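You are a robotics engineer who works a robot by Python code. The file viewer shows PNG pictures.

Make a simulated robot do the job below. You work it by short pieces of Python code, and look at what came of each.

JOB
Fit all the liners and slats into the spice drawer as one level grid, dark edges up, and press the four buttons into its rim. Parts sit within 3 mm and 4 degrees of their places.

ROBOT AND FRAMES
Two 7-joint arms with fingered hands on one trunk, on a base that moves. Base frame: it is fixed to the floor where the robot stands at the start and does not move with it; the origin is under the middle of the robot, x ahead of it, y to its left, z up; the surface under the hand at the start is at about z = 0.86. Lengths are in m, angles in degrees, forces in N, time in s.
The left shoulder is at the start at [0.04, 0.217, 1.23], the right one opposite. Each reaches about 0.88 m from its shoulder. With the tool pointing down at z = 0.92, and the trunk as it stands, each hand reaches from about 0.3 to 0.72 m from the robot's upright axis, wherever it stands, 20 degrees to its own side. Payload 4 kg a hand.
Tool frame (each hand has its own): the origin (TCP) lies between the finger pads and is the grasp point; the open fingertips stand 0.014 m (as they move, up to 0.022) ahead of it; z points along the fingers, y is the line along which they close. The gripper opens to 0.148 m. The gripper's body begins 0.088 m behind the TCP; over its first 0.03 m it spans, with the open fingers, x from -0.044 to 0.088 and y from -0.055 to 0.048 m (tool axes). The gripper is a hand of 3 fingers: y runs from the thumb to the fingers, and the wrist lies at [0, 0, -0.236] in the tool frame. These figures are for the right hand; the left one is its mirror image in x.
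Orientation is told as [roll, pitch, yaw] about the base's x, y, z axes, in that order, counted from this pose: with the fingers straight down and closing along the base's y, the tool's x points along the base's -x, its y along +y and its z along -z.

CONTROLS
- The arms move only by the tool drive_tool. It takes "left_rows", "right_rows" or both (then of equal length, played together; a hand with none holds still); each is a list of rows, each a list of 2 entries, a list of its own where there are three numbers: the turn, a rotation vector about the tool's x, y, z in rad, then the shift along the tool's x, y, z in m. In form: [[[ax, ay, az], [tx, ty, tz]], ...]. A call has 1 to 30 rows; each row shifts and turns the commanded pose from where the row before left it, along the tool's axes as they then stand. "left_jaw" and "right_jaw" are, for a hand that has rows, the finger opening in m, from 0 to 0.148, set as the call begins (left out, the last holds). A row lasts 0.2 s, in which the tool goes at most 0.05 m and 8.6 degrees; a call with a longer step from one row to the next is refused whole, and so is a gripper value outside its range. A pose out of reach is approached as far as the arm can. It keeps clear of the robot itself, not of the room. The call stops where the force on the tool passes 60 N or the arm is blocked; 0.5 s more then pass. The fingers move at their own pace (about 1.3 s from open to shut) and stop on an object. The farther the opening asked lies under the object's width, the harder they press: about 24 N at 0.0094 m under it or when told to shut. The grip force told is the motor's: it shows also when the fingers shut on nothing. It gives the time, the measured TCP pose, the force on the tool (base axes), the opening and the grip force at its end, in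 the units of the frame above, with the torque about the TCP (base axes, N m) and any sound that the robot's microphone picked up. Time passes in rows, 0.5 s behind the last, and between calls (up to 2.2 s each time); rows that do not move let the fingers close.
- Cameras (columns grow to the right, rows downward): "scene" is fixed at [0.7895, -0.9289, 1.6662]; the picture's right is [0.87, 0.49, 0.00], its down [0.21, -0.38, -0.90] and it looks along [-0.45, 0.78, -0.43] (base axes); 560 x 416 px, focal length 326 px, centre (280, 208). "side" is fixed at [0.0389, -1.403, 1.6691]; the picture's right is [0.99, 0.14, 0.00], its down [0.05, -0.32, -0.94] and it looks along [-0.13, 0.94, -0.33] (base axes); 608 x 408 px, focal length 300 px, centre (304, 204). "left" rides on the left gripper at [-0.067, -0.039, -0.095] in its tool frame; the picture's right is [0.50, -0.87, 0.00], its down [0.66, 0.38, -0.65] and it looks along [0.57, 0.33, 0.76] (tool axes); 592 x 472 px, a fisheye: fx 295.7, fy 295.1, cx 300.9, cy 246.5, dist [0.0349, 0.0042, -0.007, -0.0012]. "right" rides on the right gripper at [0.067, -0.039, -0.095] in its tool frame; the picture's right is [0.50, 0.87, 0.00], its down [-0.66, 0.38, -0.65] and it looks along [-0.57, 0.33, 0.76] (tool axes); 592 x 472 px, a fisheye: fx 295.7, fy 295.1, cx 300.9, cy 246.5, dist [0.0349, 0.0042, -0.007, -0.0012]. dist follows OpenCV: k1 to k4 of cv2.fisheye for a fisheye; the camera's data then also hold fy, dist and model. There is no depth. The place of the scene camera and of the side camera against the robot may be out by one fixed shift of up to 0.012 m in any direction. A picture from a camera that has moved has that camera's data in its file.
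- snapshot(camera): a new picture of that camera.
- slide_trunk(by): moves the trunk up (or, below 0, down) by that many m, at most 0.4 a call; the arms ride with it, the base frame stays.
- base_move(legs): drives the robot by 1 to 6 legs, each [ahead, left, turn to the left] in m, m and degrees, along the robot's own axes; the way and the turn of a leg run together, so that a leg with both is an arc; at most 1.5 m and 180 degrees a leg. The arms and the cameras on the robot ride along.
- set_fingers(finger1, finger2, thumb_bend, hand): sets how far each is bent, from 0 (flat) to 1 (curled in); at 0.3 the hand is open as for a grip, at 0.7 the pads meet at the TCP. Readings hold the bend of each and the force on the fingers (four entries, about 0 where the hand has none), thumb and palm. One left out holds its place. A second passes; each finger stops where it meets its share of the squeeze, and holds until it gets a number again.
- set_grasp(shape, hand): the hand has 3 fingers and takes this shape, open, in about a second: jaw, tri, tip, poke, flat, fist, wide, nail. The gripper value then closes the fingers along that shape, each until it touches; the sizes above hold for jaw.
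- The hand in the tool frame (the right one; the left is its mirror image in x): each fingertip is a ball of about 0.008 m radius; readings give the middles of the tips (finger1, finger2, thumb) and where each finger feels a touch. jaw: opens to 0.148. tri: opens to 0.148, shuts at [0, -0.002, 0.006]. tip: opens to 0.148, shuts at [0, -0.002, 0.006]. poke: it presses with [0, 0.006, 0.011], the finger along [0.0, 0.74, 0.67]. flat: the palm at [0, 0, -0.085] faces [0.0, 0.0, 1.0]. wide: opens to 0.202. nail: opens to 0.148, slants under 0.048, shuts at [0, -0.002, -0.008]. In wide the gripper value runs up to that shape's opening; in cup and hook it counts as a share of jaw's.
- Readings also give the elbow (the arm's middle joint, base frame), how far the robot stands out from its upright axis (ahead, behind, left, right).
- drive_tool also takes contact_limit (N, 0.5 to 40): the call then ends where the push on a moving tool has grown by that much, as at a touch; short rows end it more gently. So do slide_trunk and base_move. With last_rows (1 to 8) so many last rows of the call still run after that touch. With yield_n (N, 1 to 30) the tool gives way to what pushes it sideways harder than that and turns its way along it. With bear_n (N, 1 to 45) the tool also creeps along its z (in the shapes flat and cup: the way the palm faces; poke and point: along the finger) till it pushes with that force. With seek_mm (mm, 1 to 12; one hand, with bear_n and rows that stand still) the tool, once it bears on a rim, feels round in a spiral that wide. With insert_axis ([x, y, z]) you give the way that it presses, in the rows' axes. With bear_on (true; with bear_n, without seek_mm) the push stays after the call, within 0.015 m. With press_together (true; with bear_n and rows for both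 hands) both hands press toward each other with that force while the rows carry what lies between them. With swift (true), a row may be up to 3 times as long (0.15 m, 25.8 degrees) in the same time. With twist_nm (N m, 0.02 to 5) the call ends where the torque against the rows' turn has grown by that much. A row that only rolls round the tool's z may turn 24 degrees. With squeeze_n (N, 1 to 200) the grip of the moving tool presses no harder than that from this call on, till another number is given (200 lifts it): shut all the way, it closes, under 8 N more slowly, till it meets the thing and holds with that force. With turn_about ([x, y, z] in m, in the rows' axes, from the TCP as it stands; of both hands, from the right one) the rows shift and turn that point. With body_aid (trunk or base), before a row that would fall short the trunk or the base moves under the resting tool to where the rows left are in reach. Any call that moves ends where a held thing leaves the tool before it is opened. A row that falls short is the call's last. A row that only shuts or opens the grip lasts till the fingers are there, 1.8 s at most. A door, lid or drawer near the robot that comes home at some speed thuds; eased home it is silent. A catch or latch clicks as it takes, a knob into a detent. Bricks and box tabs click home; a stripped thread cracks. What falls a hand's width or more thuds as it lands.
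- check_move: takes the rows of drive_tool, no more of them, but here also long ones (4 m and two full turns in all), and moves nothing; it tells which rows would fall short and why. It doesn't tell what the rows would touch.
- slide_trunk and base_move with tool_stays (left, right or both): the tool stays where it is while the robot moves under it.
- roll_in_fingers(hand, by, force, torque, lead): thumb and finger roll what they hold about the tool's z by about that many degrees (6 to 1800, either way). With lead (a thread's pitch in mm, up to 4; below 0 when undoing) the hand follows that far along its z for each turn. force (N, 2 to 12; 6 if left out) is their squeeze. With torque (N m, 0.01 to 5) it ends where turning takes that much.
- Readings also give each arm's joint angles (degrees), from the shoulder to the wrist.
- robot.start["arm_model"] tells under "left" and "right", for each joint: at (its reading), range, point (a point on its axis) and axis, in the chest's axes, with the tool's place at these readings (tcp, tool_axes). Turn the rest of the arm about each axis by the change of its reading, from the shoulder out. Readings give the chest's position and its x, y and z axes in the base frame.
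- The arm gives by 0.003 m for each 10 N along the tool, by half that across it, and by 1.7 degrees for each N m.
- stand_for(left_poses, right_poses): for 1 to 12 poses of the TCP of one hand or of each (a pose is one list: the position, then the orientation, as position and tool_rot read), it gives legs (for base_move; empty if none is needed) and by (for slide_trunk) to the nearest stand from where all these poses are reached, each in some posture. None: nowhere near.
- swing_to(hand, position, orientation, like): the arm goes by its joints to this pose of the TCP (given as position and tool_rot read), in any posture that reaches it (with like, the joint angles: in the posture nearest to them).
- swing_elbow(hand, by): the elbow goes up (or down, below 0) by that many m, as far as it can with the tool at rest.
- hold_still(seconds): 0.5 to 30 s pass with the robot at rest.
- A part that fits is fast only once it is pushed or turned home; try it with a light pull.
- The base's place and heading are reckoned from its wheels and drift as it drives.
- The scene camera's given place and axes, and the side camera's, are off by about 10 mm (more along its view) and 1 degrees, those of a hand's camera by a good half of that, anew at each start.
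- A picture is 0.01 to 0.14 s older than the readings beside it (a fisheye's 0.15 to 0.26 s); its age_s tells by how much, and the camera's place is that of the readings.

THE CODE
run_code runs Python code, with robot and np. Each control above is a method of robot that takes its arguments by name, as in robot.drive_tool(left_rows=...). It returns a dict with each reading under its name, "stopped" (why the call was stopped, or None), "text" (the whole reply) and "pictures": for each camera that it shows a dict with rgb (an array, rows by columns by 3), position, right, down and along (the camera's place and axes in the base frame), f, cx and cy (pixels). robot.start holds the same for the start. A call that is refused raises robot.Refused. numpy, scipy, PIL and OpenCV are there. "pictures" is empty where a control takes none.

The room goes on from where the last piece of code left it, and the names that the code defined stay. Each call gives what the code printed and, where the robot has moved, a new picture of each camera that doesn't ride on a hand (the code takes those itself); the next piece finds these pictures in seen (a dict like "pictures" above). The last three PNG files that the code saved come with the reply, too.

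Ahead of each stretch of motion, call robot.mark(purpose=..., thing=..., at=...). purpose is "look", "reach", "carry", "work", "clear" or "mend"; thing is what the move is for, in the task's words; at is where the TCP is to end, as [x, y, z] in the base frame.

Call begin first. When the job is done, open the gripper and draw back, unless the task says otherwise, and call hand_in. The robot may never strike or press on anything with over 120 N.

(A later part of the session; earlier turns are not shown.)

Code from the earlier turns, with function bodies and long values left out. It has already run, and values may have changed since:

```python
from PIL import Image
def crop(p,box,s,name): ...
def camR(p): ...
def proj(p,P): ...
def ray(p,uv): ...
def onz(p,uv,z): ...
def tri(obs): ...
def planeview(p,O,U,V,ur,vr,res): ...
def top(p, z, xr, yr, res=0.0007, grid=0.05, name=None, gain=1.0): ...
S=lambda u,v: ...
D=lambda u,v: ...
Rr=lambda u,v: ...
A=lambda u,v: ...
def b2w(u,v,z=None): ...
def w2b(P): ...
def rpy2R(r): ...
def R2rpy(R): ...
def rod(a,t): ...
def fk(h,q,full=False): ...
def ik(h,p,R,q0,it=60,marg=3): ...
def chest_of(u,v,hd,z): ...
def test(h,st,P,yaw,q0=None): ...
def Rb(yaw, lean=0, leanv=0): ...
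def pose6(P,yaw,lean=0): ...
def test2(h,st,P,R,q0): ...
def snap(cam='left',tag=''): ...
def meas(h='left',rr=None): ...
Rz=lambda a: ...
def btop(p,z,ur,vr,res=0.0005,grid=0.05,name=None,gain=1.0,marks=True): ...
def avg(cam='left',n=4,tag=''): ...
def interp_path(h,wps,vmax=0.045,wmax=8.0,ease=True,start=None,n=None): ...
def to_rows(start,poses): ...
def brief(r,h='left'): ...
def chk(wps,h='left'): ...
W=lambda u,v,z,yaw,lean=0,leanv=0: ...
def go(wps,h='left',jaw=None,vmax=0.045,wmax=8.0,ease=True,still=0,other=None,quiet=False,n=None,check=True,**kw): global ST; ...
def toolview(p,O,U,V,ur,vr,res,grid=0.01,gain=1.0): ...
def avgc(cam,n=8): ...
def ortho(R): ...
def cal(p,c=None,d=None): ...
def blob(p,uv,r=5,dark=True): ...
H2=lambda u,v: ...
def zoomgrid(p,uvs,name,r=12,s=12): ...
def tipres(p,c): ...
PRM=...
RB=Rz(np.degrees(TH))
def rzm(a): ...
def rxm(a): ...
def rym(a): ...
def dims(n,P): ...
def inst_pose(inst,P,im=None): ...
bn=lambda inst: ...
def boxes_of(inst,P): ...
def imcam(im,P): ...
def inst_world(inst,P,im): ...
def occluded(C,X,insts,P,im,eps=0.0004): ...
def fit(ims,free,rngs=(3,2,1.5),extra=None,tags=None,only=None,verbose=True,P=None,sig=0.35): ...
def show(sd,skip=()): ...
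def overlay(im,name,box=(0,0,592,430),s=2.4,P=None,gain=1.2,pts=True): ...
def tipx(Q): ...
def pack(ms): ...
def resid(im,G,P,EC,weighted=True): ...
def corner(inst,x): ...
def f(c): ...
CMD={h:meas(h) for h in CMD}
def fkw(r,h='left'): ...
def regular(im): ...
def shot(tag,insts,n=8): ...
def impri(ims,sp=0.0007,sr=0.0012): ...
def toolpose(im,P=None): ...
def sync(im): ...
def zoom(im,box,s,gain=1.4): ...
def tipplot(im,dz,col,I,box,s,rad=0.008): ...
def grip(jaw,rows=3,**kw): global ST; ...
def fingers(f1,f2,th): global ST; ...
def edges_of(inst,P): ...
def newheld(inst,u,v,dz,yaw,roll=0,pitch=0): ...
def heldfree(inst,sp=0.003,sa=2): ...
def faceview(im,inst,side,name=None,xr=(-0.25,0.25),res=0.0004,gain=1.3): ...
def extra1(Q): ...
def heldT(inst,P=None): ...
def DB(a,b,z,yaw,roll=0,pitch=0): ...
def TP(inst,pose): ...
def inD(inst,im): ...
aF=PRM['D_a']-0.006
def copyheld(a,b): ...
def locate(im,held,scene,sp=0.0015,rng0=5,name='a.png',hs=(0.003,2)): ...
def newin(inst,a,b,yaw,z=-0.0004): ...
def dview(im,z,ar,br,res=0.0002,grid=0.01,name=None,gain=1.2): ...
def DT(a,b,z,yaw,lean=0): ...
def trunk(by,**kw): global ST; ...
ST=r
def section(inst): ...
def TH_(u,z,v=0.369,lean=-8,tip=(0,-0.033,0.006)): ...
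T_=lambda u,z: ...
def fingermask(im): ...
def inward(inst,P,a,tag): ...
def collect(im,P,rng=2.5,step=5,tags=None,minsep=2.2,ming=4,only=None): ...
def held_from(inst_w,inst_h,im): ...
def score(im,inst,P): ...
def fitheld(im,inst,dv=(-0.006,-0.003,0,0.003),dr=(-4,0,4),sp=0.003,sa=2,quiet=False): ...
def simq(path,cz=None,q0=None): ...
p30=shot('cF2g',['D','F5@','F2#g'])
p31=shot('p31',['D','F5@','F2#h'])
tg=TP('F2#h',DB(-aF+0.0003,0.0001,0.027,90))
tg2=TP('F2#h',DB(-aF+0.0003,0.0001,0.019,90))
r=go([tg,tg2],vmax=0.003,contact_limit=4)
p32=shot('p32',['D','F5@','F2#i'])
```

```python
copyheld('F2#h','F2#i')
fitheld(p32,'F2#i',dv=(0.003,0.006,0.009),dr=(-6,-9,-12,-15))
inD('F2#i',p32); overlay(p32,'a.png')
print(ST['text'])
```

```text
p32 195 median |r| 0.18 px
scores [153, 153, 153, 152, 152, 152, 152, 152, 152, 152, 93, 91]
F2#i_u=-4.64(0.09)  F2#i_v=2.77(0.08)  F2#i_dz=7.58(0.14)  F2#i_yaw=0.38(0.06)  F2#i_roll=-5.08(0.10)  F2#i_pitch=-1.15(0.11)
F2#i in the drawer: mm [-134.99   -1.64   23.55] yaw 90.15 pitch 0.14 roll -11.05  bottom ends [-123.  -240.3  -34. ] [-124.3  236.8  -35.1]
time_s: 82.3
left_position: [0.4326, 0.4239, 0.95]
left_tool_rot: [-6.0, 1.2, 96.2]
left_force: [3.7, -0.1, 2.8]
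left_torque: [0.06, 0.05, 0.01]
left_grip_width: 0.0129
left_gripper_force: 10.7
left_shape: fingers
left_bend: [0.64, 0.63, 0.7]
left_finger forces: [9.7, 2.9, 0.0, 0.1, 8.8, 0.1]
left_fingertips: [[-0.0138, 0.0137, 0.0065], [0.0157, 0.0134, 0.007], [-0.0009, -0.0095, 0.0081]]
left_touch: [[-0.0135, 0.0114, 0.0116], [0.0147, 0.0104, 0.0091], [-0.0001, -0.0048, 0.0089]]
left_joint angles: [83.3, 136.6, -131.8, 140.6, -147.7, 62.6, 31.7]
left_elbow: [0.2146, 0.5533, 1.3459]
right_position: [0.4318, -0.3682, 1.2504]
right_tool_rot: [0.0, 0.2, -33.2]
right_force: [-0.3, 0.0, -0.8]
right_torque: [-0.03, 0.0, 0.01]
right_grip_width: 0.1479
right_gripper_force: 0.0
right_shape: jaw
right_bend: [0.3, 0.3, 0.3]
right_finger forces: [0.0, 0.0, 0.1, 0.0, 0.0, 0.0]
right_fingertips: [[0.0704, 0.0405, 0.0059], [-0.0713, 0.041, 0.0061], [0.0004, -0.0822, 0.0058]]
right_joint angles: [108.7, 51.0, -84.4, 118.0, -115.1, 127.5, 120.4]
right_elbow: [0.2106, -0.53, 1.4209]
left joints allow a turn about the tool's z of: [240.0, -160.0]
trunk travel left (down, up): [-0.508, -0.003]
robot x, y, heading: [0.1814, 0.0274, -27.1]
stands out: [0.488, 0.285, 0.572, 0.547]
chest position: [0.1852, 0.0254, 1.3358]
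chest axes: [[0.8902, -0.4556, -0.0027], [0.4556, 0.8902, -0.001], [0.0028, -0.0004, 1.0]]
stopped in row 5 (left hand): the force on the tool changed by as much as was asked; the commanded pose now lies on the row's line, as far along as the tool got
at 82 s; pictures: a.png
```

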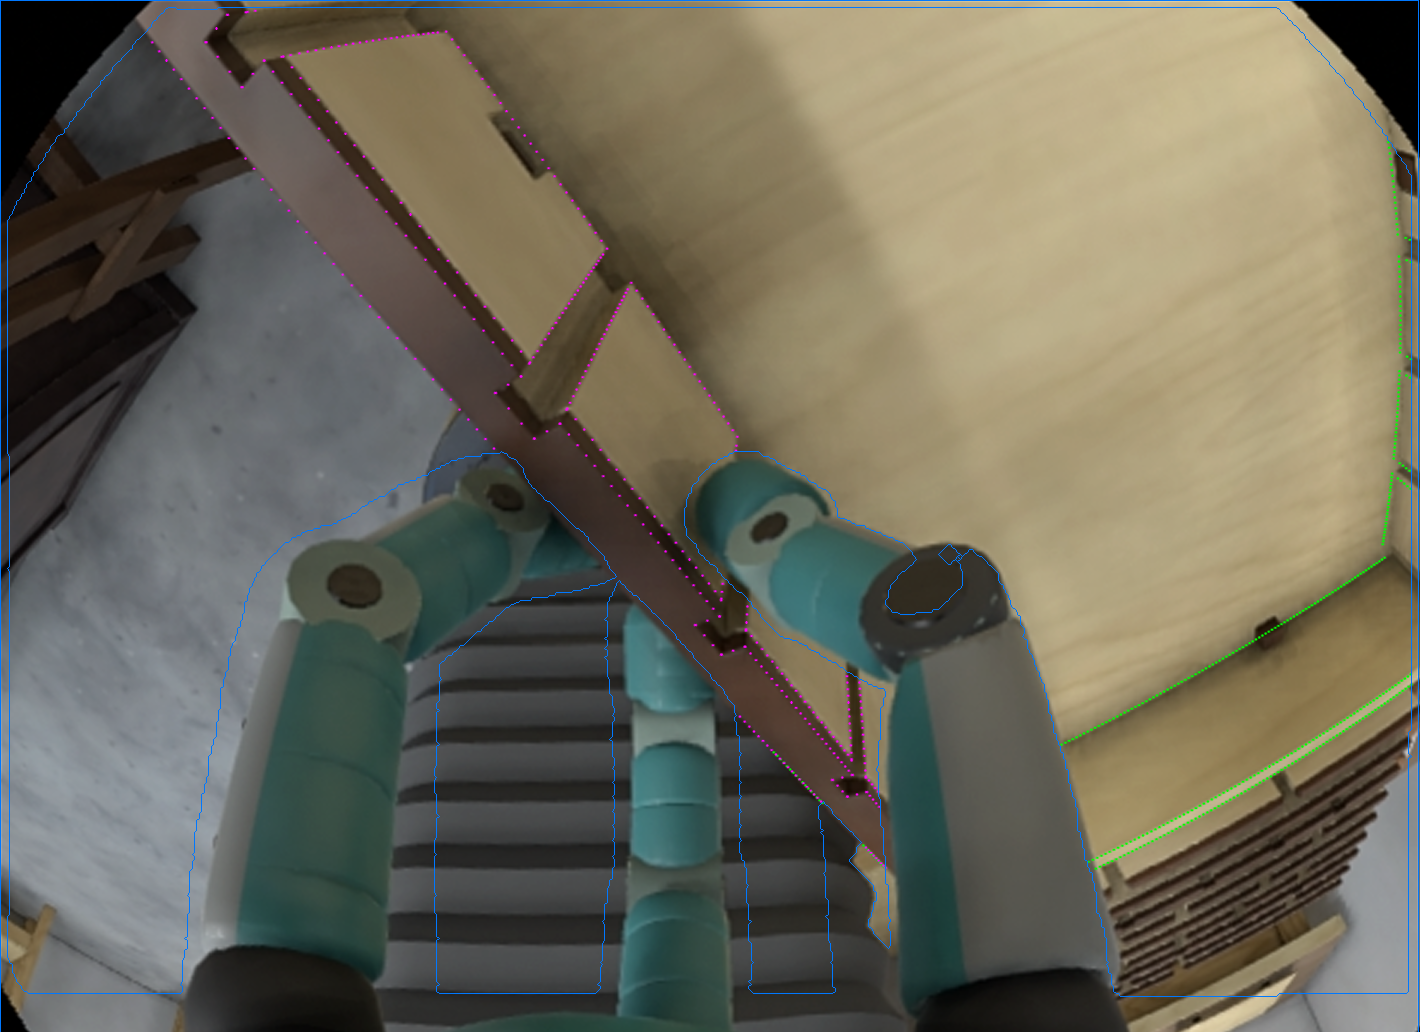

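```python
for i in range(6): PRM['i_p32_%d'%i]=0.
locate(p32,'F2#i',['D','F5@'])
tg=TP('F2#i',DB(-aF+0.0003,0.0,0.0235,90))
print(w2b(tg[0]),w2b(toolpose(p32)[0]),w2b(CMD['left'][0]),R2rpy(RB.T@tg[1]))
```

```text
p32 116 median |r| 0.10 px
i_p32_0=0.03(0.10)  i_p32_1=0.03(0.08)  i_p32_2=0.02(0.10)  i_p32_3=0.23(0.77)  i_p32_4=0.61(0.87)  i_p32_5=0.46(0.54)
p32 195 median |r| 0.18 px
F2#i_u=-4.64(0.09)  F2#i_v=2.77(0.08)  F2#i_dz=7.58(0.14)  F2#i_yaw=0.38(0.06)  F2#i_roll=-5.08(0.10)  F2#i_pitch=-1.15(0.11)
F2#i in the drawer: mm [-138.03   -0.73   24.51] yaw 90.17 pitch 0.00 roll -11.09  bottom ends [-125.9 -239.3  -33.6] [-127.4  237.9  -33.6]
[0.484  0.3702 0.9484] [0.4807 0.3695 0.95  ] [0.4804 0.3689 0.95  ] [ 5.0752  1.1798 89.4136]
at 82 s; pictures: a.png
```

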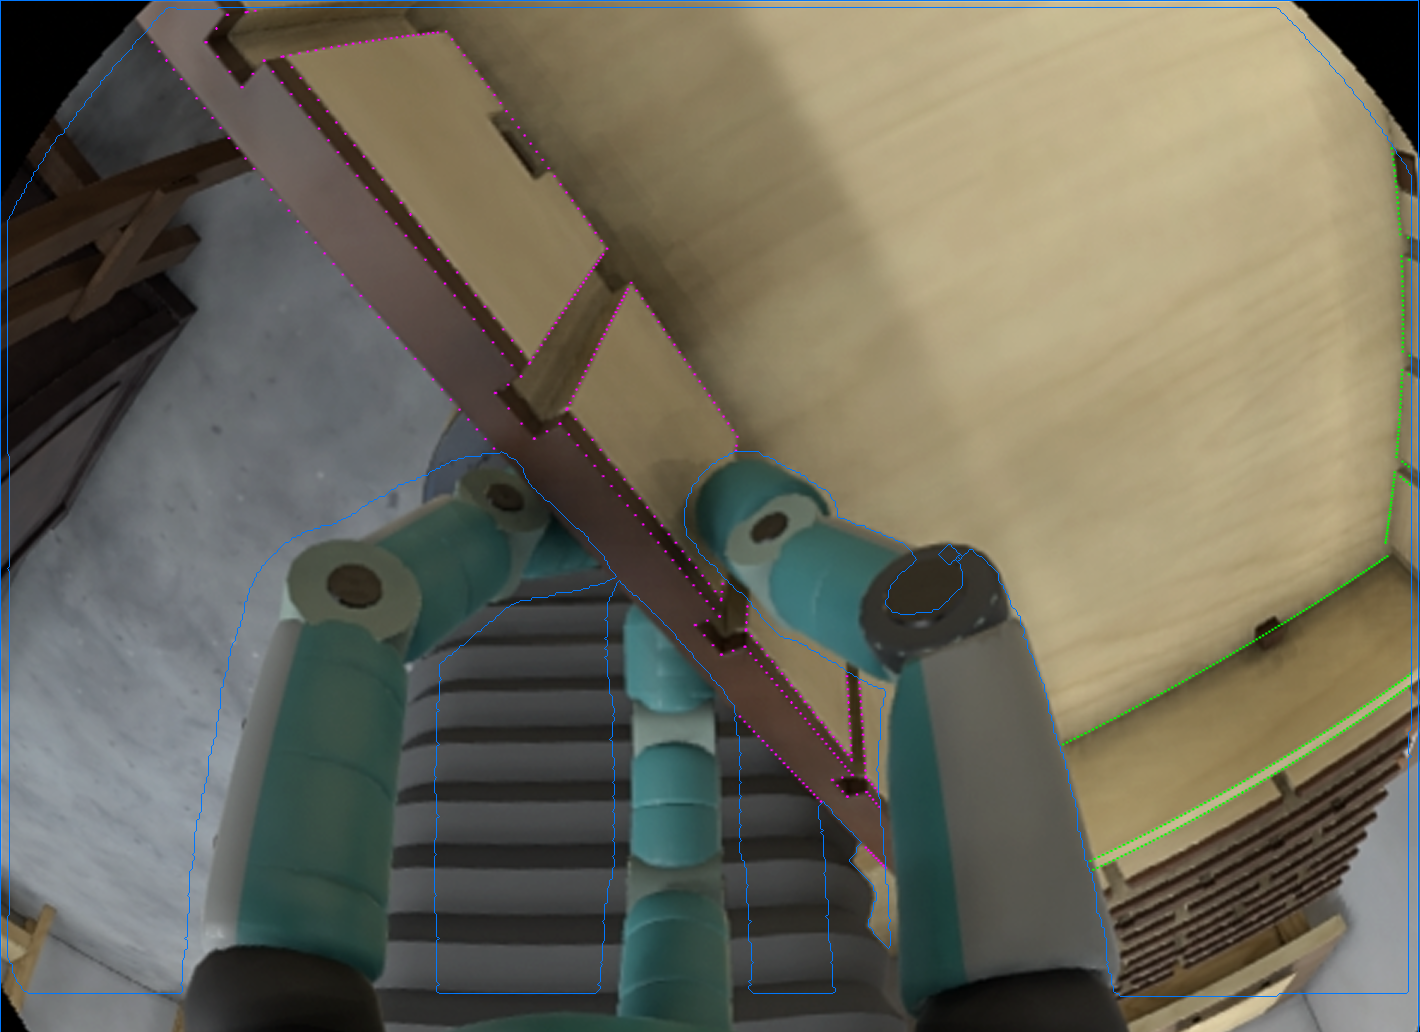

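```python
sync(p32)
tg=TP('F2#i',DB(-aF+0.0002,0.0,0.0245,90,roll=-1))
r=go([tg],vmax=0.003,wmax=2.5)
print(r['left_fingertips'],r.get('left_touch'))
p33=shot('p33',['D','F5@','F2#j']); copyheld('F2#i','F2#j')
fitheld(p33,'F2#j',dv=(-0.006,-0.003,0),dr=(0,5,10))
locate(p33,'F2#j',['D','F5@'])
```

```text
sync: moved the commanded pose by [ 0.3  0.6 -0. ] [ 0.09 -0.02  0.07]
t 84.2 stop=None  uvz [0.4813 0.3688 0.9495] rpy [ 4.3  1.7 89.5]  err mm [-2.8 -1.3  0.1] deg [-0.52  0.23  0.1 ]
   F [ 1.9 -1.3 -2.5] M [-0.02 -0.13 -0.01] w 0.013 gf 16.1 ff [7.3, 7.5, 0.0, 0.0, 16.9, 0.1] q [79.5, 128.1, -126.8, 136.0, -134.5, 66.6, 28.1] chest z 1.3364
   >> left joints allow a turn about the tool's z of: [270.0, -180.0]
[[-0.0157, 0.0072, 0.005], [0.0153, 0.0083, 0.0062], [0.0004, -0.0142, 0.0089]] [[-0.0168, 0.0023, 0.0043], [0.0153, 0.0015, 0.0063], [0.0006, -0.0098, 0.0082]]
p33 169 median |r| 0.25 px
scores [126, 125, 124, 124, 95, 94, 61, 36, 23]
F2#j_u=-4.58(0.10)  F2#j_v=-2.25(0.09)  F2#j_dz=7.09(0.17)  F2#j_yaw=0.40(0.06)  F2#j_roll=-0.49(0.10)  F2#j_pitch=-1.23(0.14)
p33 87 median |r| 0.15 px
i_p33_0=0.03(0.10)  i_p33_1=-0.09(0.09)  i_p33_2=-0.02(0.11)  i_p33_3=0.14(0.53)  i_p33_4=1.12(0.96)  i_p33_5=0.70(0.54)
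p33 167 median |r| 0.22 px
F2#j_u=-4.58(0.10)  F2#j_v=-2.27(0.09)  F2#j_dz=7.09(0.17)  F2#j_yaw=0.40(0.06)  F2#j_roll=-0.47(0.10)  F2#j_pitch=-1.22(0.14)
F2#j in the drawer: mm [-130.41    0.3    23.6 ] yaw 90.02 pitch 0.36 roll 3.71  bottom ends [-134.2 -238.7  -34. ] [-134.3  238.5  -37. ]
at 84 s; pictures: scene, side, a.png
```

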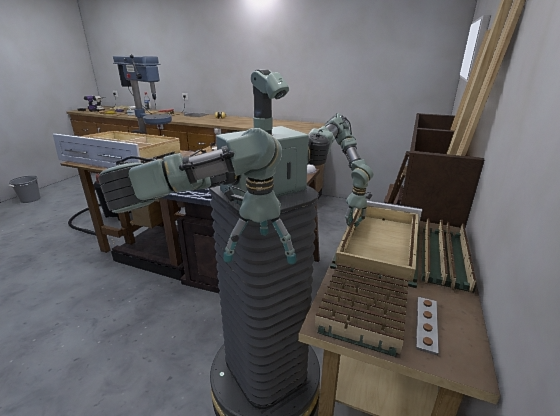

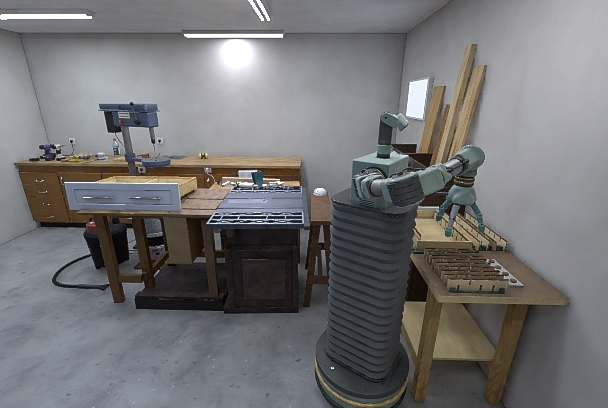

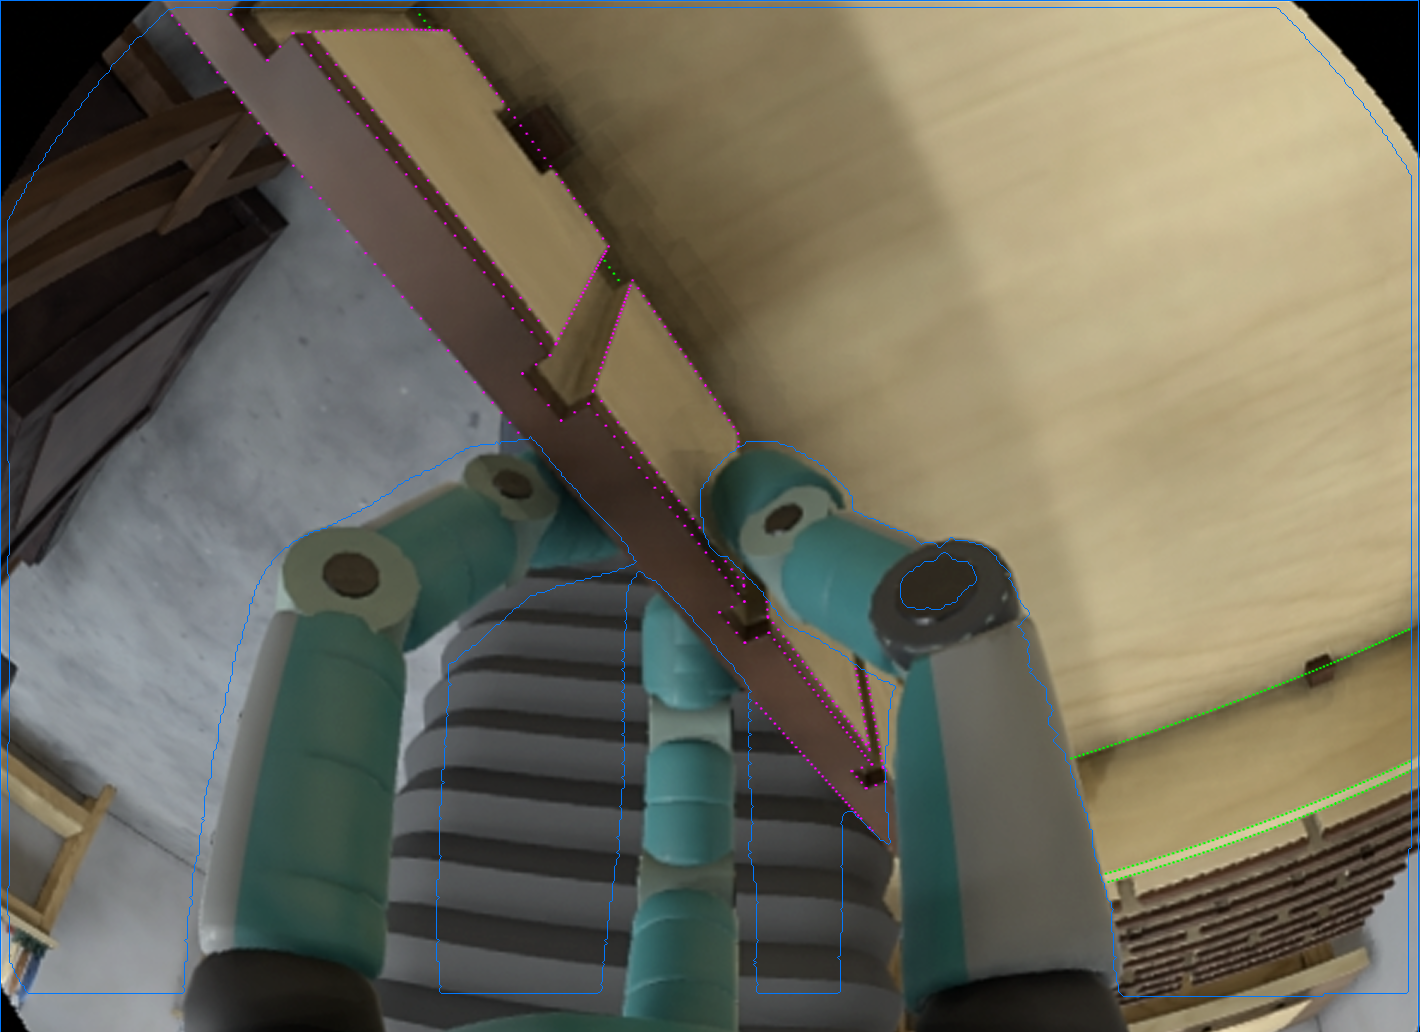

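```python
sync(p33)
tg=TP('F2#j',DB(-aF-0.0002,0.0,0.0238,90,roll=1.0))
print(w2b(tg[0]),w2b(CMD['left'][0]),R2rpy(RB.T@tg[1]))
r=go([tg],vmax=0.003,wmax=2.5)
print(r['left_fingertips'],r.get('left_touch'))
p34=shot('p34',['D','F5@','F2#k']); copyheld('F2#j','F2#k')
fitheld(p34,'F2#k',dv=(-0.003,0,0.003),dr=(-4,0,4))
locate(p34,'F2#k',['D','F5@'])
```

```text
sync: moved the commanded pose by [-2.1  0.2 -0.1] [-0.44  0.1   0.01]
[0.479  0.3702 0.9495] [0.482  0.3704 0.9493] [ 1.4573  1.2322 89.3245]
t 85.1 stop=None  uvz [0.4779 0.37   0.9501] rpy [ 1.6  1.3 89.3]  err mm [-1.1 -0.2  0.6] deg [-0.07  0.14 -0.03]
   F [ 3.4 -2.5 -2.4] M [-0.03 -0.16 -0.02] w 0.0131 gf 15.8 ff [6.9, 7.2, 0.0, 0.0, 17.3, 0.0] q [80.0, 130.3, -128.3, 137.8, -138.7, 65.5, 29.8] chest z 1.3364
   >> left joints allow a turn about the tool's z of: [260.0, -170.0]
[[-0.0157, 0.0072, 0.005], [0.0149, 0.0071, 0.0062], [-0.0006, -0.0158, 0.01]] [[-0.0162, 0.0019, 0.0045], [0.0156, 0.0015, 0.0061], [0.0001, -0.0102, 0.0093]]
p34 174 median |r| 0.20 px
scores [129, 129, 128, 128, 100, 85, 81, 41, 31]
F2#k_u=-4.60(0.09)  F2#k_v=-2.50(0.09)  F2#k_dz=7.08(0.17)  F2#k_yaw=0.41(0.06)  F2#k_roll=-0.81(0.10)  F2#k_pitch=-1.06(0.13)
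p34 88 median |r| 0.23 px
i_p34_0=-0.02(0.11)  i_p34_1=0.16(0.09)  i_p34_2=0.06(0.10)  i_p34_3=1.92(0.38)  i_p34_4=0.60(0.98)  i_p34_5=-0.14(0.59)
p34 174 median |r| 0.20 px
F2#k_u=-4.60(0.09)  F2#k_v=-2.50(0.09)  F2#k_dz=7.08(0.17)  F2#k_yaw=0.41(0.06)  F2#k_roll=-0.81(0.10)  F2#k_pitch=-1.06(0.13)
F2#k in the drawer: mm [-131.56    0.09   23.73] yaw 90.03 pitch 0.18 roll 0.95  bottom ends [-132.4 -238.7  -34.7] [-132.7  238.5  -36.2]
at 85 s; pictures: scene, side, a.png
```

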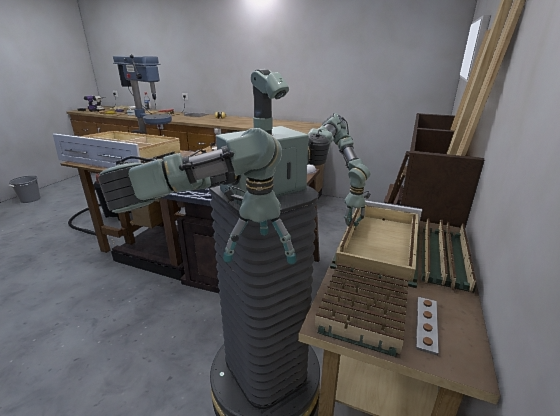

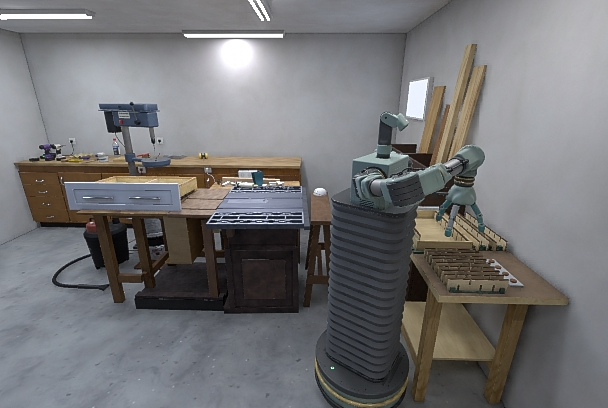

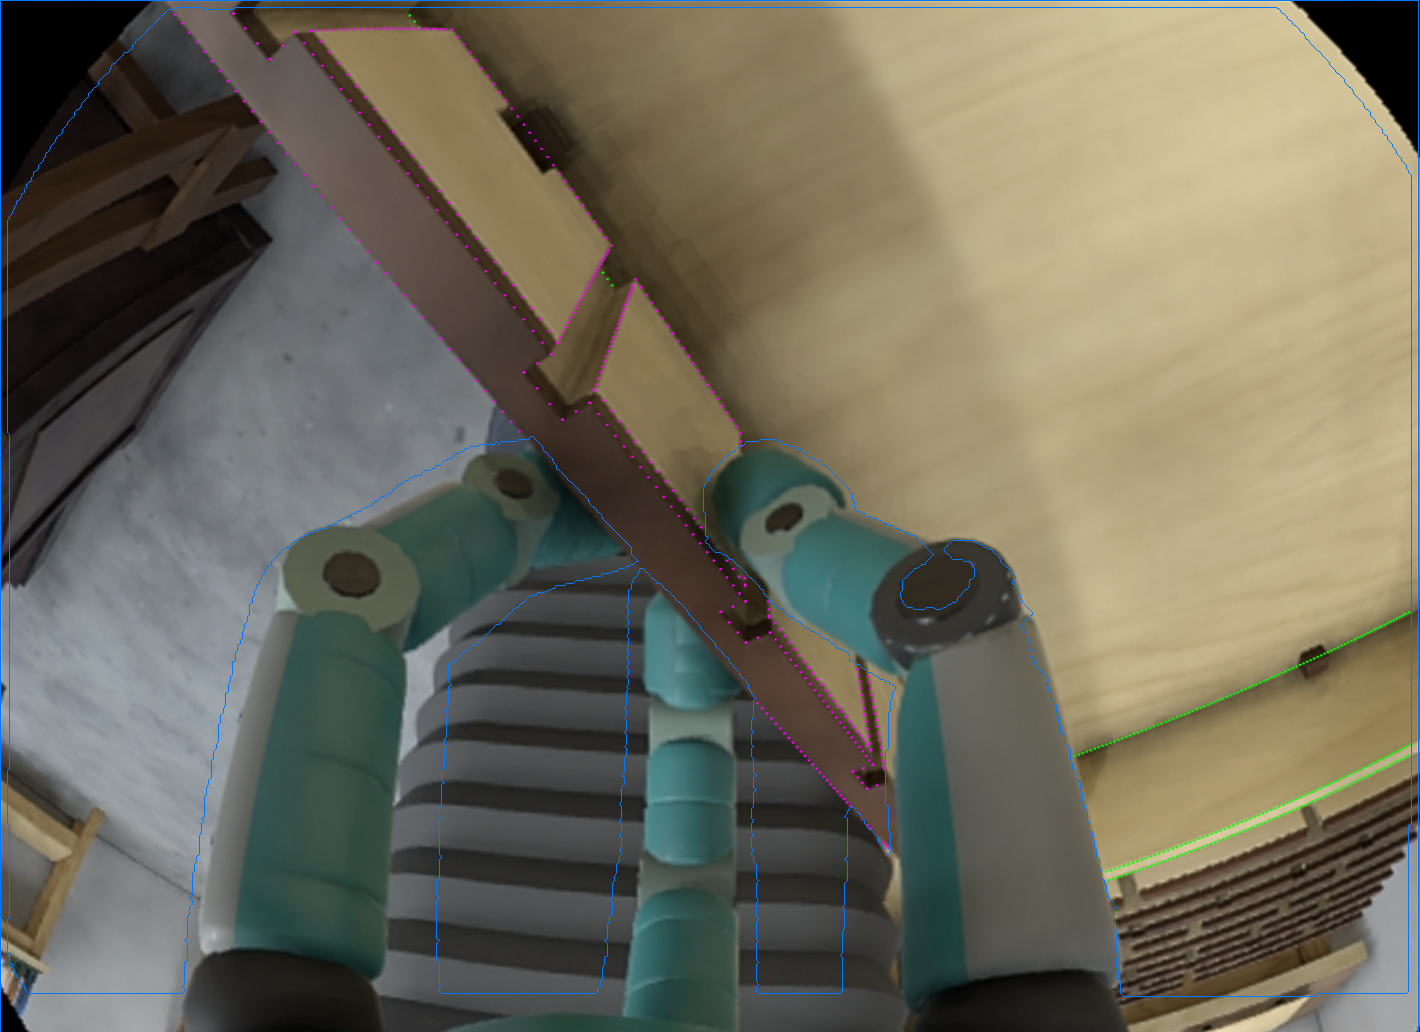

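```python
robot.mark(purpose='clear',thing='near long liner',at=[float(x) for x in CMD['left'][0]])
r=grip(0.051,3)
newin('F2@',-aF,0,90)
p35=shot('p35',['D','F5@','F2@'])
locate(p35,None,['D','F5@'],name=None)
sd=fit([p35],{'F2@_u':0.003,'F2@_v':0.001,'F2@_dz':0.003,'F2@_roll':3,'F2@_yaw':0.5,'F2@_pitch':0.5},rngs=(6,3,2,1.3),only=['F2@']); show(sd); inD('F2@',p35); overlay(p35,'a.png')
```

```text
t 87.3 stop=None  uvz [0.4768 0.3701 0.9484] rpy [ 1.8  1.1 89.3]  err mm [-2.2 -0.1 -1.1] deg [ 0.14  0.34 -0.03]
   F [-0.5  0.3  2.9] M [ 0.04  0.08 -0.02] w 0.0525 gf 0.2 ff [2.3, 0.1, 0.1, 0.0, 0.1, 0.0] q [80.3, 130.1, -128.9, 137.4, -138.8, 65.3, 30.0] chest z 1.3363
   >> left joints allow a turn about the tool's z of: [260.0, -170.0]
   tips [[-0.0291, 0.0166, 0.0061], [0.0294, 0.0173, 0.006], [0.0001, -0.0344, 0.005]] touch [[-0.0304, 0.0127, 0.0153], None, None] mean F [ 0.62 -0.25 -0.27]
p35 143 median |r| 0.09 px
i_p35_0=-0.03(0.10)  i_p35_1=-0.02(0.10)  i_p35_2=0.05(0.06)  i_p35_3=0.64(0.29)  i_p35_4=-0.48(1.01)  i_p35_5=2.78(0.56)
p35 247 median |r| 0.12 px
F2@_u=480.96(0.09)  F2@_v=364.10(0.09)  F2@_dz=939.72(0.17)  F2@_roll=-1.04(0.10)  F2@_yaw=89.84(0.04)  F2@_pitch=-1.93(0.10)
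F2@ in the drawer: mm [-134.14   -1.61    6.94] yaw 90.15 pitch -1.93 roll -1.04  bottom ends [-132.4 -238.1  -60.2] [-133.7  238.8  -44.2]
at 87 s; pictures: scene, side, a.png
```

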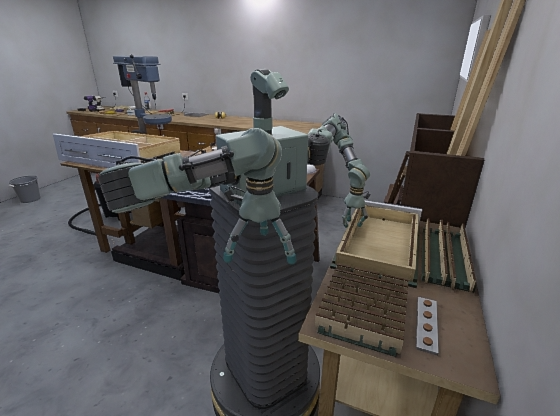

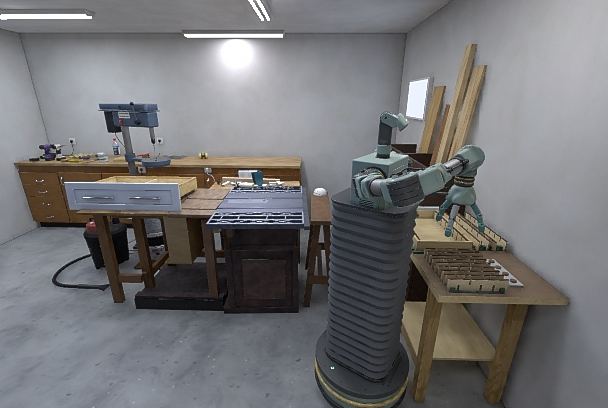

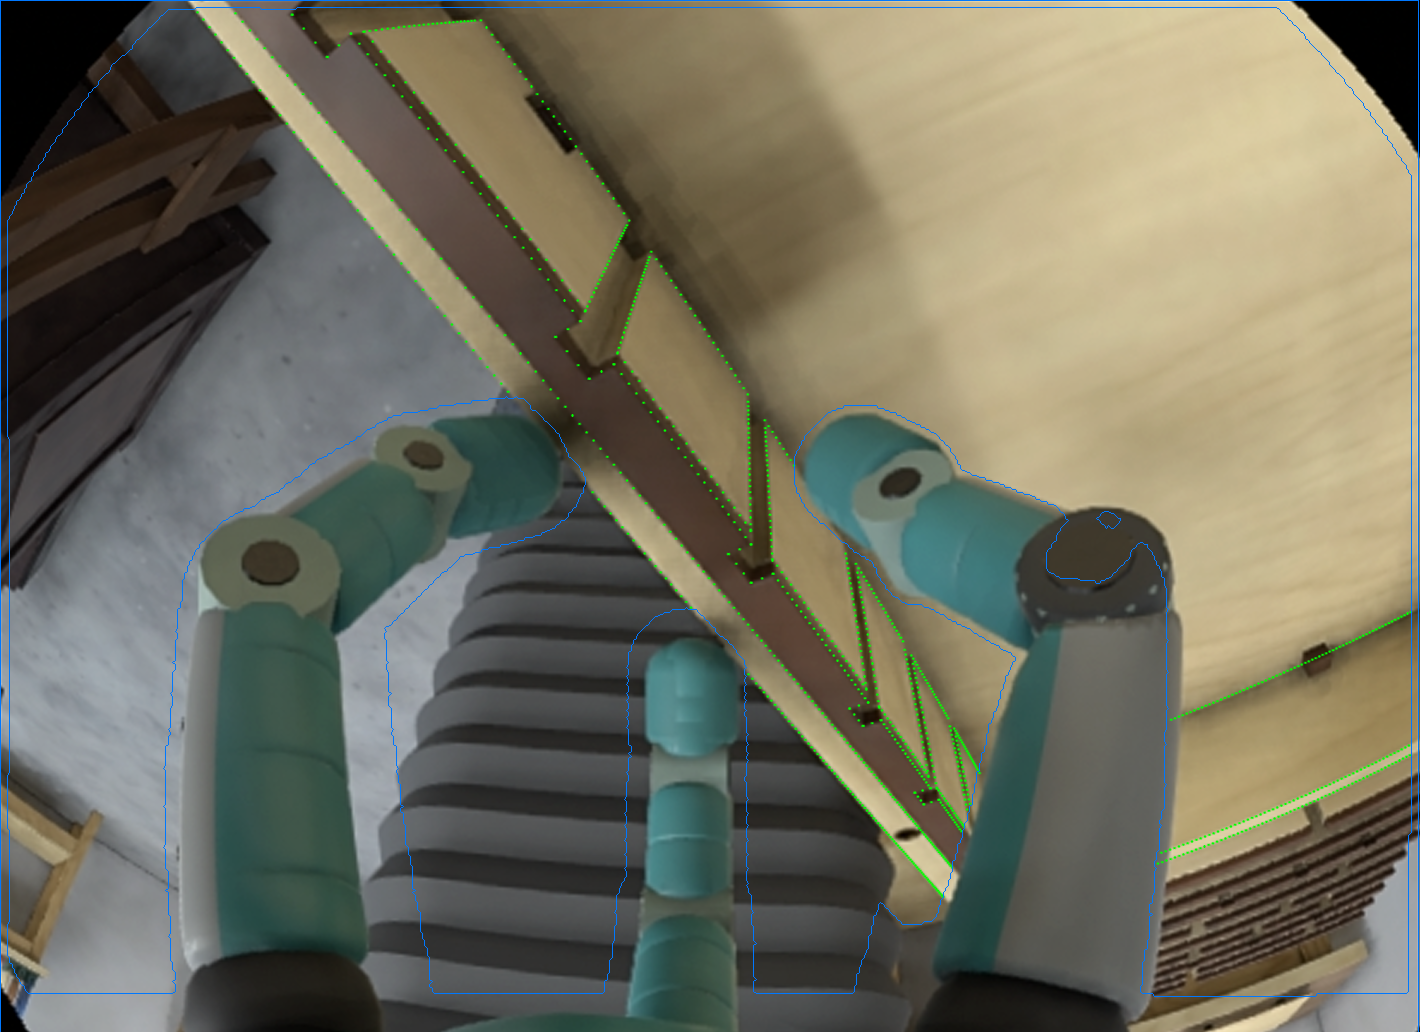

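```python
sync(p35)
Image.fromarray(zoom(p35,(190,10,270,90),10,1.8)).save('b.png')
o,R=inst_pose('D',PRM); print(R.T@(CMD['left'][0]-o))
w1=DT(-0.130,0.02,0.034,90,-1); w2=DT(-0.1165,0.105,0.036,90,0); w3=DT(-0.1165,0.11,0.028,90,0); w4=DT(-0.1165,0.11,0.012,90,0)
robot.mark(purpose='work',thing='near long liner',at=[float(x) for x in w4[0]])
r=go([DT(-0.138,0.005,0.030,90,-1.5),w2,w3],vmax=0.03)
r=go([w4],vmax=0.004,contact_limit=10,ease=False)
print(r['left_fingertips'],r.get('left_touch'))
PRM['F2@_pitch']=0; PRM['F2@_dz']=0.932; PRM['F2@_v']=0.3657
p36=shot('p36',['D','F5@','F2@'])
locate(p36,None,['D','F5@'],name=None)
sd=fit([p36],{'F2@_u':0.003,'F2@_v':0.001,'F2@_dz':0.003,'F2@_roll':3,'F2@_yaw':0.5,'F2@_pitch':0.5},rngs=(6,3,2,1.3),only=['F2@']); show(sd); inD('F2@',p36); overlay(p36,'a.png')
```

```text
sync: moved the commanded pose by [-1.2 -0.2  0.2] [0.07 0.32 0.07]
[-0.1374  0.0042  0.0169]
t 89.8 stop=None  uvz [0.4986 0.4739 0.9592] rpy [ 0.1 -0.2 89.9]  err mm [-0.6 -1.7 -1.6] deg [0.2  0.1  0.21]
   F [0.  0.4 0.5] M [ 0.01 -0.01 -0.03] w 0.0525 gf 0.1 ff [0.0, 0.1, 0.1, 0.0, 0.1, 0.0] q [73.7, 135.4, -119.9, 121.4, -118.3, 57.0, 6.4] chest z 1.3296
   >> left joints allow a turn about the tool's z of: [270.0, -180.0]
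t 91.5 stop=stopped in row 4 (left hand): the force on the tool changed by as much as was asked; the commanded pose now lies on the row's line, as far along as the tool got  uvz [0.4989 0.4739 0.9468] rpy [ 0.2 -0.1 89.8]  err mm [-0.3 -1.7  2. ] deg [0.1  0.2  0.11]
   F [-0.6 -0.9  2.4] M [-0.09  0.04  0.03] w 0.0522 gf 0.0 ff [0.1, 2.4, 0.0, 0.0, 0.1, 0.0] q [74.9, 134.3, -122.1, 120.3, -119.0, 55.8, 7.3] chest z 1.3293
   >> left joints allow a turn about the tool's z of: [270.0, -180.0]
   >> stopped in row 4 (left hand): the force on the tool changed by as much as was asked; the commanded pose now lies on the row's line, as far along as the tool got
[[-0.0291, 0.0166, 0.0061], [0.0294, 0.0173, 0.006], [0.0001, -0.0344, 0.005]] [None, [0.0294, 0.0154, 0.0146], None]
p36 223 median |r| 0.11 px
i_p36_0=0.14(0.08)  i_p36_1=0.09(0.08)  i_p36_2=-0.01(0.05)  i_p36_3=0.71(0.29)  i_p36_4=-0.59(0.34)  i_p36_5=1.43(0.36)
p36 170 median |r| 0.09 px
F2@_u=481.84(0.11)  F2@_v=365.81(0.09)  F2@_dz=932.21(0.29)  F2@_roll=-0.14(0.11)  F2@_yaw=89.73(0.05)  F2@_pitch=0.02(0.12)
F2@ in the drawer: mm [-133.27    0.1    -0.57] yaw 90.04 pitch 0.02 roll -0.14  bottom ends [-133.  -238.5  -59.7] [-133.3  238.7  -59.9]
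at 92 s; pictures: scene, side, b.png, a.png
```

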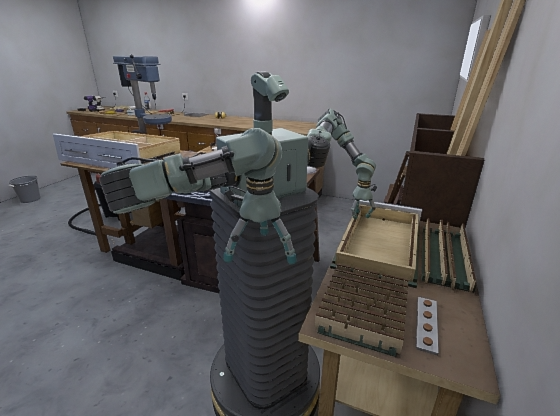

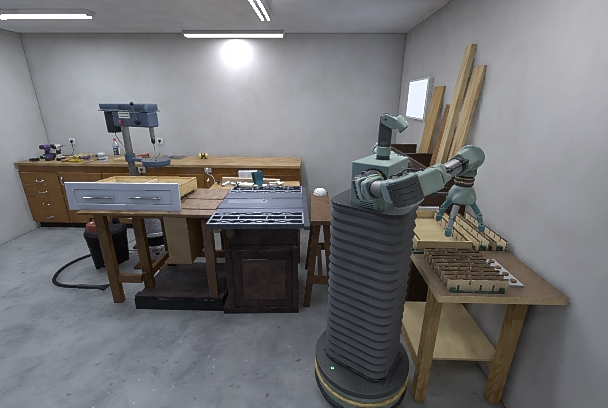

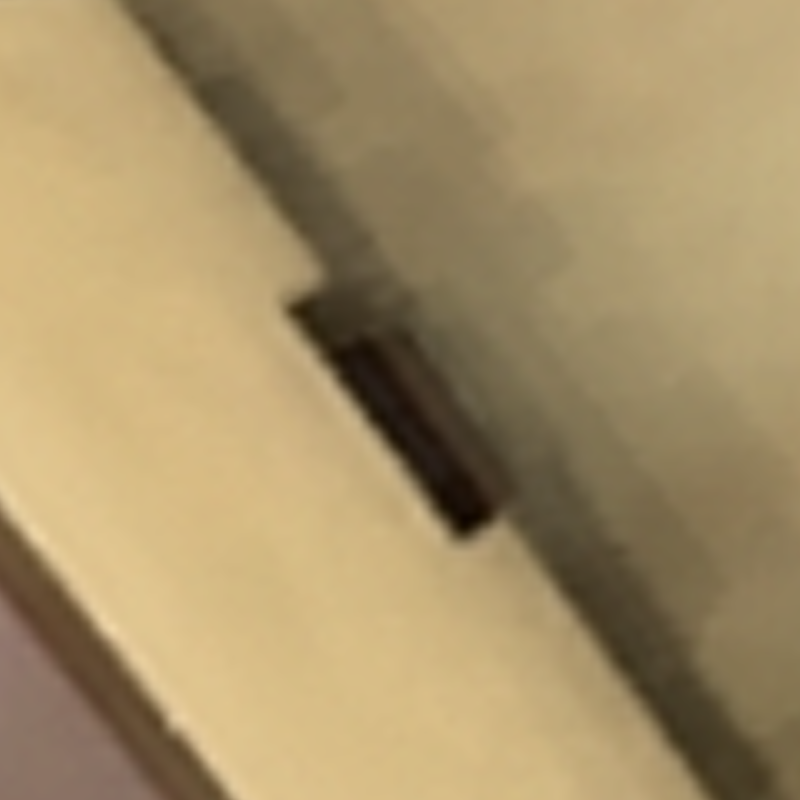

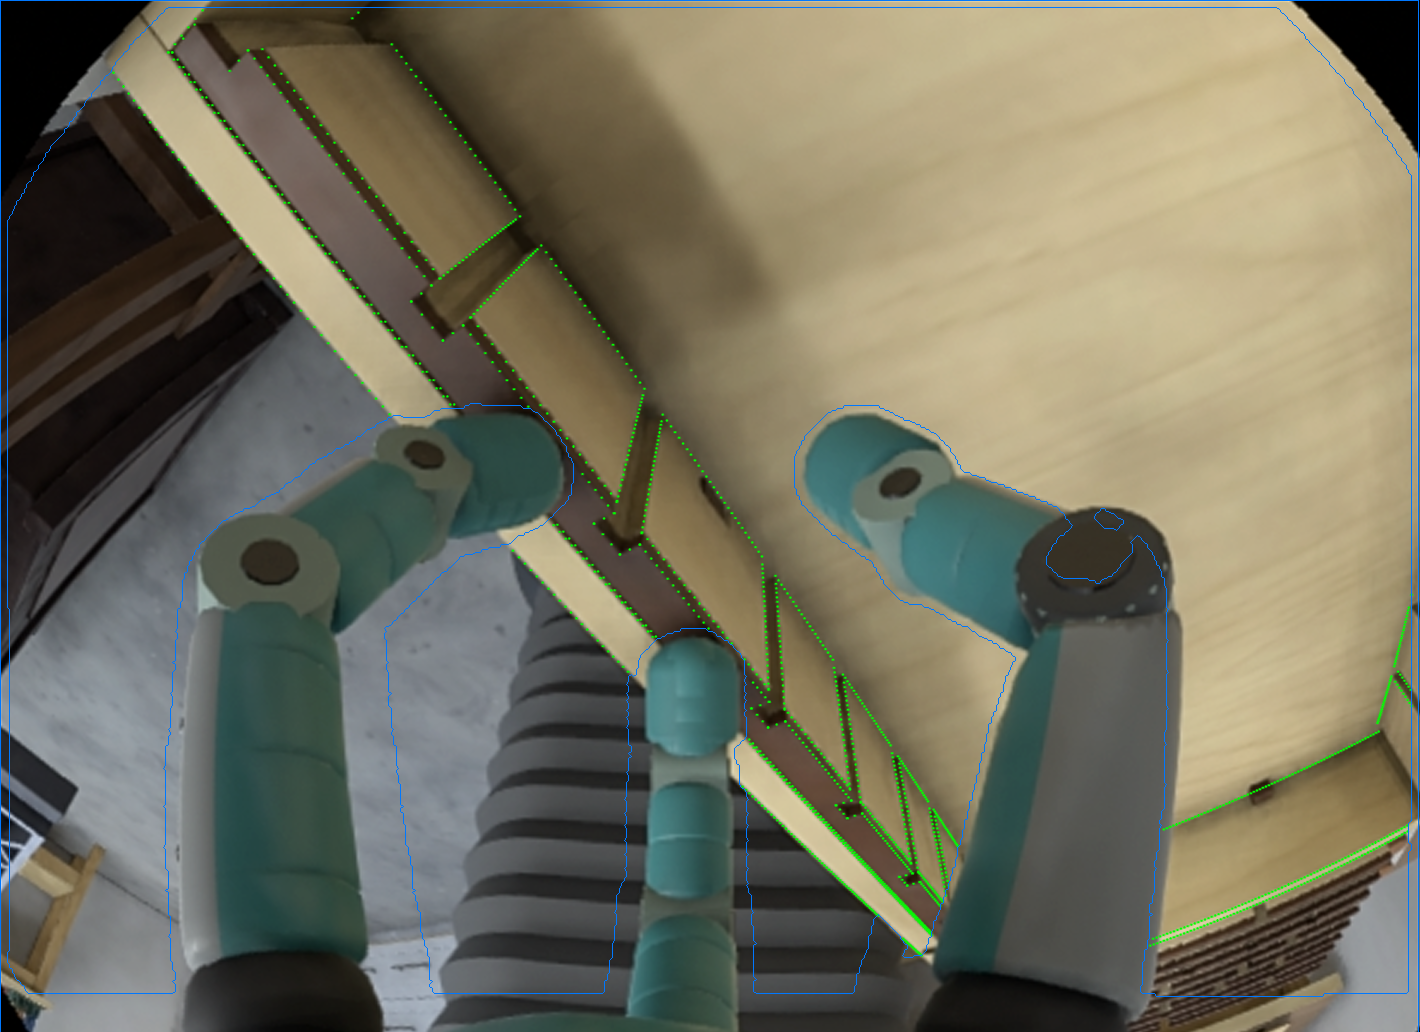

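```python
sync(p36)
for y in (0,180):
    print('yaw',y)
    simq([DT(-0.10,0.09,0.07,90),W(0.613,-0.1687,1.0,y),W(0.613,-0.1687,0.92,y),W(0.613,-0.1687,1.01,y),DT(0,-0.233,0.07,y),DT(0,-0.233,0.015,y)])
    chk([DT(-0.10,0.09,0.07,90),W(0.613,-0.1687,1.0,y),W(0.613,-0.1687,0.92,y)])
print({j:(v['range']) for j,v in robot.start['arm_model']['left'].items() if isinstance(v,dict) and 'range' in v} if isinstance(robot.start['arm_model']['left'],dict) else '')
print(robot.start['arm_model']['left'])
print(w2b(meas('right')[0]))
```

```text
sync: moved the commanded pose by [1.6 0.5 1.3] [0.19 0.02 0.  ]
yaw 0
[0.506  0.4676 0.968 ] [  72  134 -117  122 -118   59    8] 0.0000 [0.3  0.52 1.39]
[0.5298 0.3642 1.0024] [  67  126 -106  139 -127   68   18] 0.0000 [0.36 0.52 1.4 ]
[0.5499 0.2354 1.0018] [  84  103 -112  143 -134   86   20] 0.0230 [0.49 0.49 1.32]
[0.5701 0.1065 1.0012] [ 105   68 -134  143 -133   80   38] 0.0118 [0.65 0.35 1.35]
[ 0.5902 -0.0224  1.0007] [ 101   43 -127  131 -124   74   33] 0.0000 [0.7  0.2  1.37]
[ 0.6103 -0.1512  1.0001] [  99   25 -122  109 -110   71    9] 0.0000 [0.69 0.08 1.37]
[ 0.613  -0.1687  0.9528] [  94   21 -123  102 -112   68    6] 0.0000 [0.69 0.06 1.34]
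[ 0.6132 -0.0955  1.0082] [ 103   33 -125  118 -113   71    8] 0.0000 [0.7  0.13 1.38]
[0.6136 0.0349 1.0051] [ 109   53 -136  133 -123   70    4] 0.0001 [0.68 0.26 1.39]
[0.6139 0.132  0.9695] [ 110   71 -146  136 -134   71   -8] 0.0000 [0.64 0.37 1.35]
[0.6139 0.132  0.9478] [ 105   69 -145  134 -136   67   -4] 0.0000 [0.64 0.36 1.34]
left hand would fall short: row 6, 7, 8, 9 (row 6: joint 4 at its end (1 is at the shoulder); short by 0.04 m and 6.0 degrees; another posture of the arm reaches the last pose; with body_aid the robot looks for a place from which the rows are in reach)
left fingertips at the last pose, as now bent (base frame): [[0.654, -0.073, 0.915], [0.596, -0.08, 0.914], [0.631, -0.127, 0.915]]
yaw 180
[0.506  0.4676 0.968 ] [  72  134 -117  122 -118   59    8] 0.0000 [0.3  0.52 1.39]
[0.5298 0.3642 1.0024] [  73  127 -108  139 -128   73   41] 0.0000 [0.35 0.53 1.38]
[0.5499 0.2354 1.0018] [ 100  105 -125  143 -137   92   79] 0.0230 [0.48 0.5  1.3 ]
[0.5701 0.1065 1.0012] [ 111   65 -143  143 -132   74  142] 0.0118 [0.66 0.34 1.37]
[ 0.5902 -0.0224  1.0007] [ 101   44 -126  131 -124   75  170] 0.0000 [0.7  0.2  1.37]
[ 0.6103 -0.1512  1.0001] [  81   30  -97  109 -131   99  171] 0.0000 [0.69 0.11 1.28]
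[ 0.613  -0.1687  0.9528] [  74   27  -95  102 -136   98  171] 0.0000 [0.68 0.1  1.24]
[ 0.6132 -0.0955  1.0082] [  78   39  -92  118 -135  104  171] 0.0000 [0.7  0.17 1.27]
[0.6136 0.0349 1.0051] [  76   61  -94  134 -136  100  166] 0.0000 [0.67 0.31 1.28]
[0.6139 0.132  0.9695] [  70   78  -98  136 -139   89  159] 0.0000 [0.61 0.4  1.29]
[0.6139 0.132  0.9478] [  67   77  -99  134 -141   85  161] 0.0000 [0.62 0.39 1.28]
left hand would fall short: row 6, 7, 8, 9, 10, 11, 12, 13, 14, 15, 16, 17 (row 6: joint 4 at its end (1 is at the shoulder); short by 0.04 m and 6.0 degrees; another posture of the arm reaches the last pose; with body_aid the robot looks for a place from which the rows are in reach)
left fingertips at the last pose, as now bent (base frame): [[0.601, -0.113, 0.914], [0.659, -0.106, 0.915], [0.624, -0.059, 0.914]]
{}
{'at': [113.28, 57.25, -78.02, 121.12, -116.13, 140.63, -74.26], 'range': [[-66.0, 170.0], [-23.0, 147.0], [-147.0, 147.0], [2.0, 144.0], [-164.0, 164.0], [-164.0, 164.0], [-172.0, 172.0]], 'point': [[0.0348, 0.1451, 0.0011], [0.0348, 0.2153, 0.0012], [0.0891, 0.3074, 0.025], [0.2361, 0.5065, 0.096], [0.2876, 0.4409, 0.139], [0.3478, 0.2732, 0.2017], [0.3482, 0.2732, 0.1467]], 'axis': [[0.0, -1.0, -0.001], [-0.3992, -0.0009, 0.9169], [-0.496, -0.8408, -0.2168], [0.5505, -0.1114, -0.8274], [-0.3185, 0.8881, -0.3315], [0.2306, 0.8334, 0.5022], [-0.0073, -0.0004, 1.0]], 'slides': [False, False, False, False, False, False, False], 'tcp': [0.3495, 0.2733, -0.034], 'tool_axes': [[-1.0, -0.0008, -0.0073], [-0.0008, 1.0, 0.0004], [0.0073, 0.0004, -1.0]]}
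[ 0.3825 -0.4173  1.2505]
at 92 s; pictures: scene, side
```

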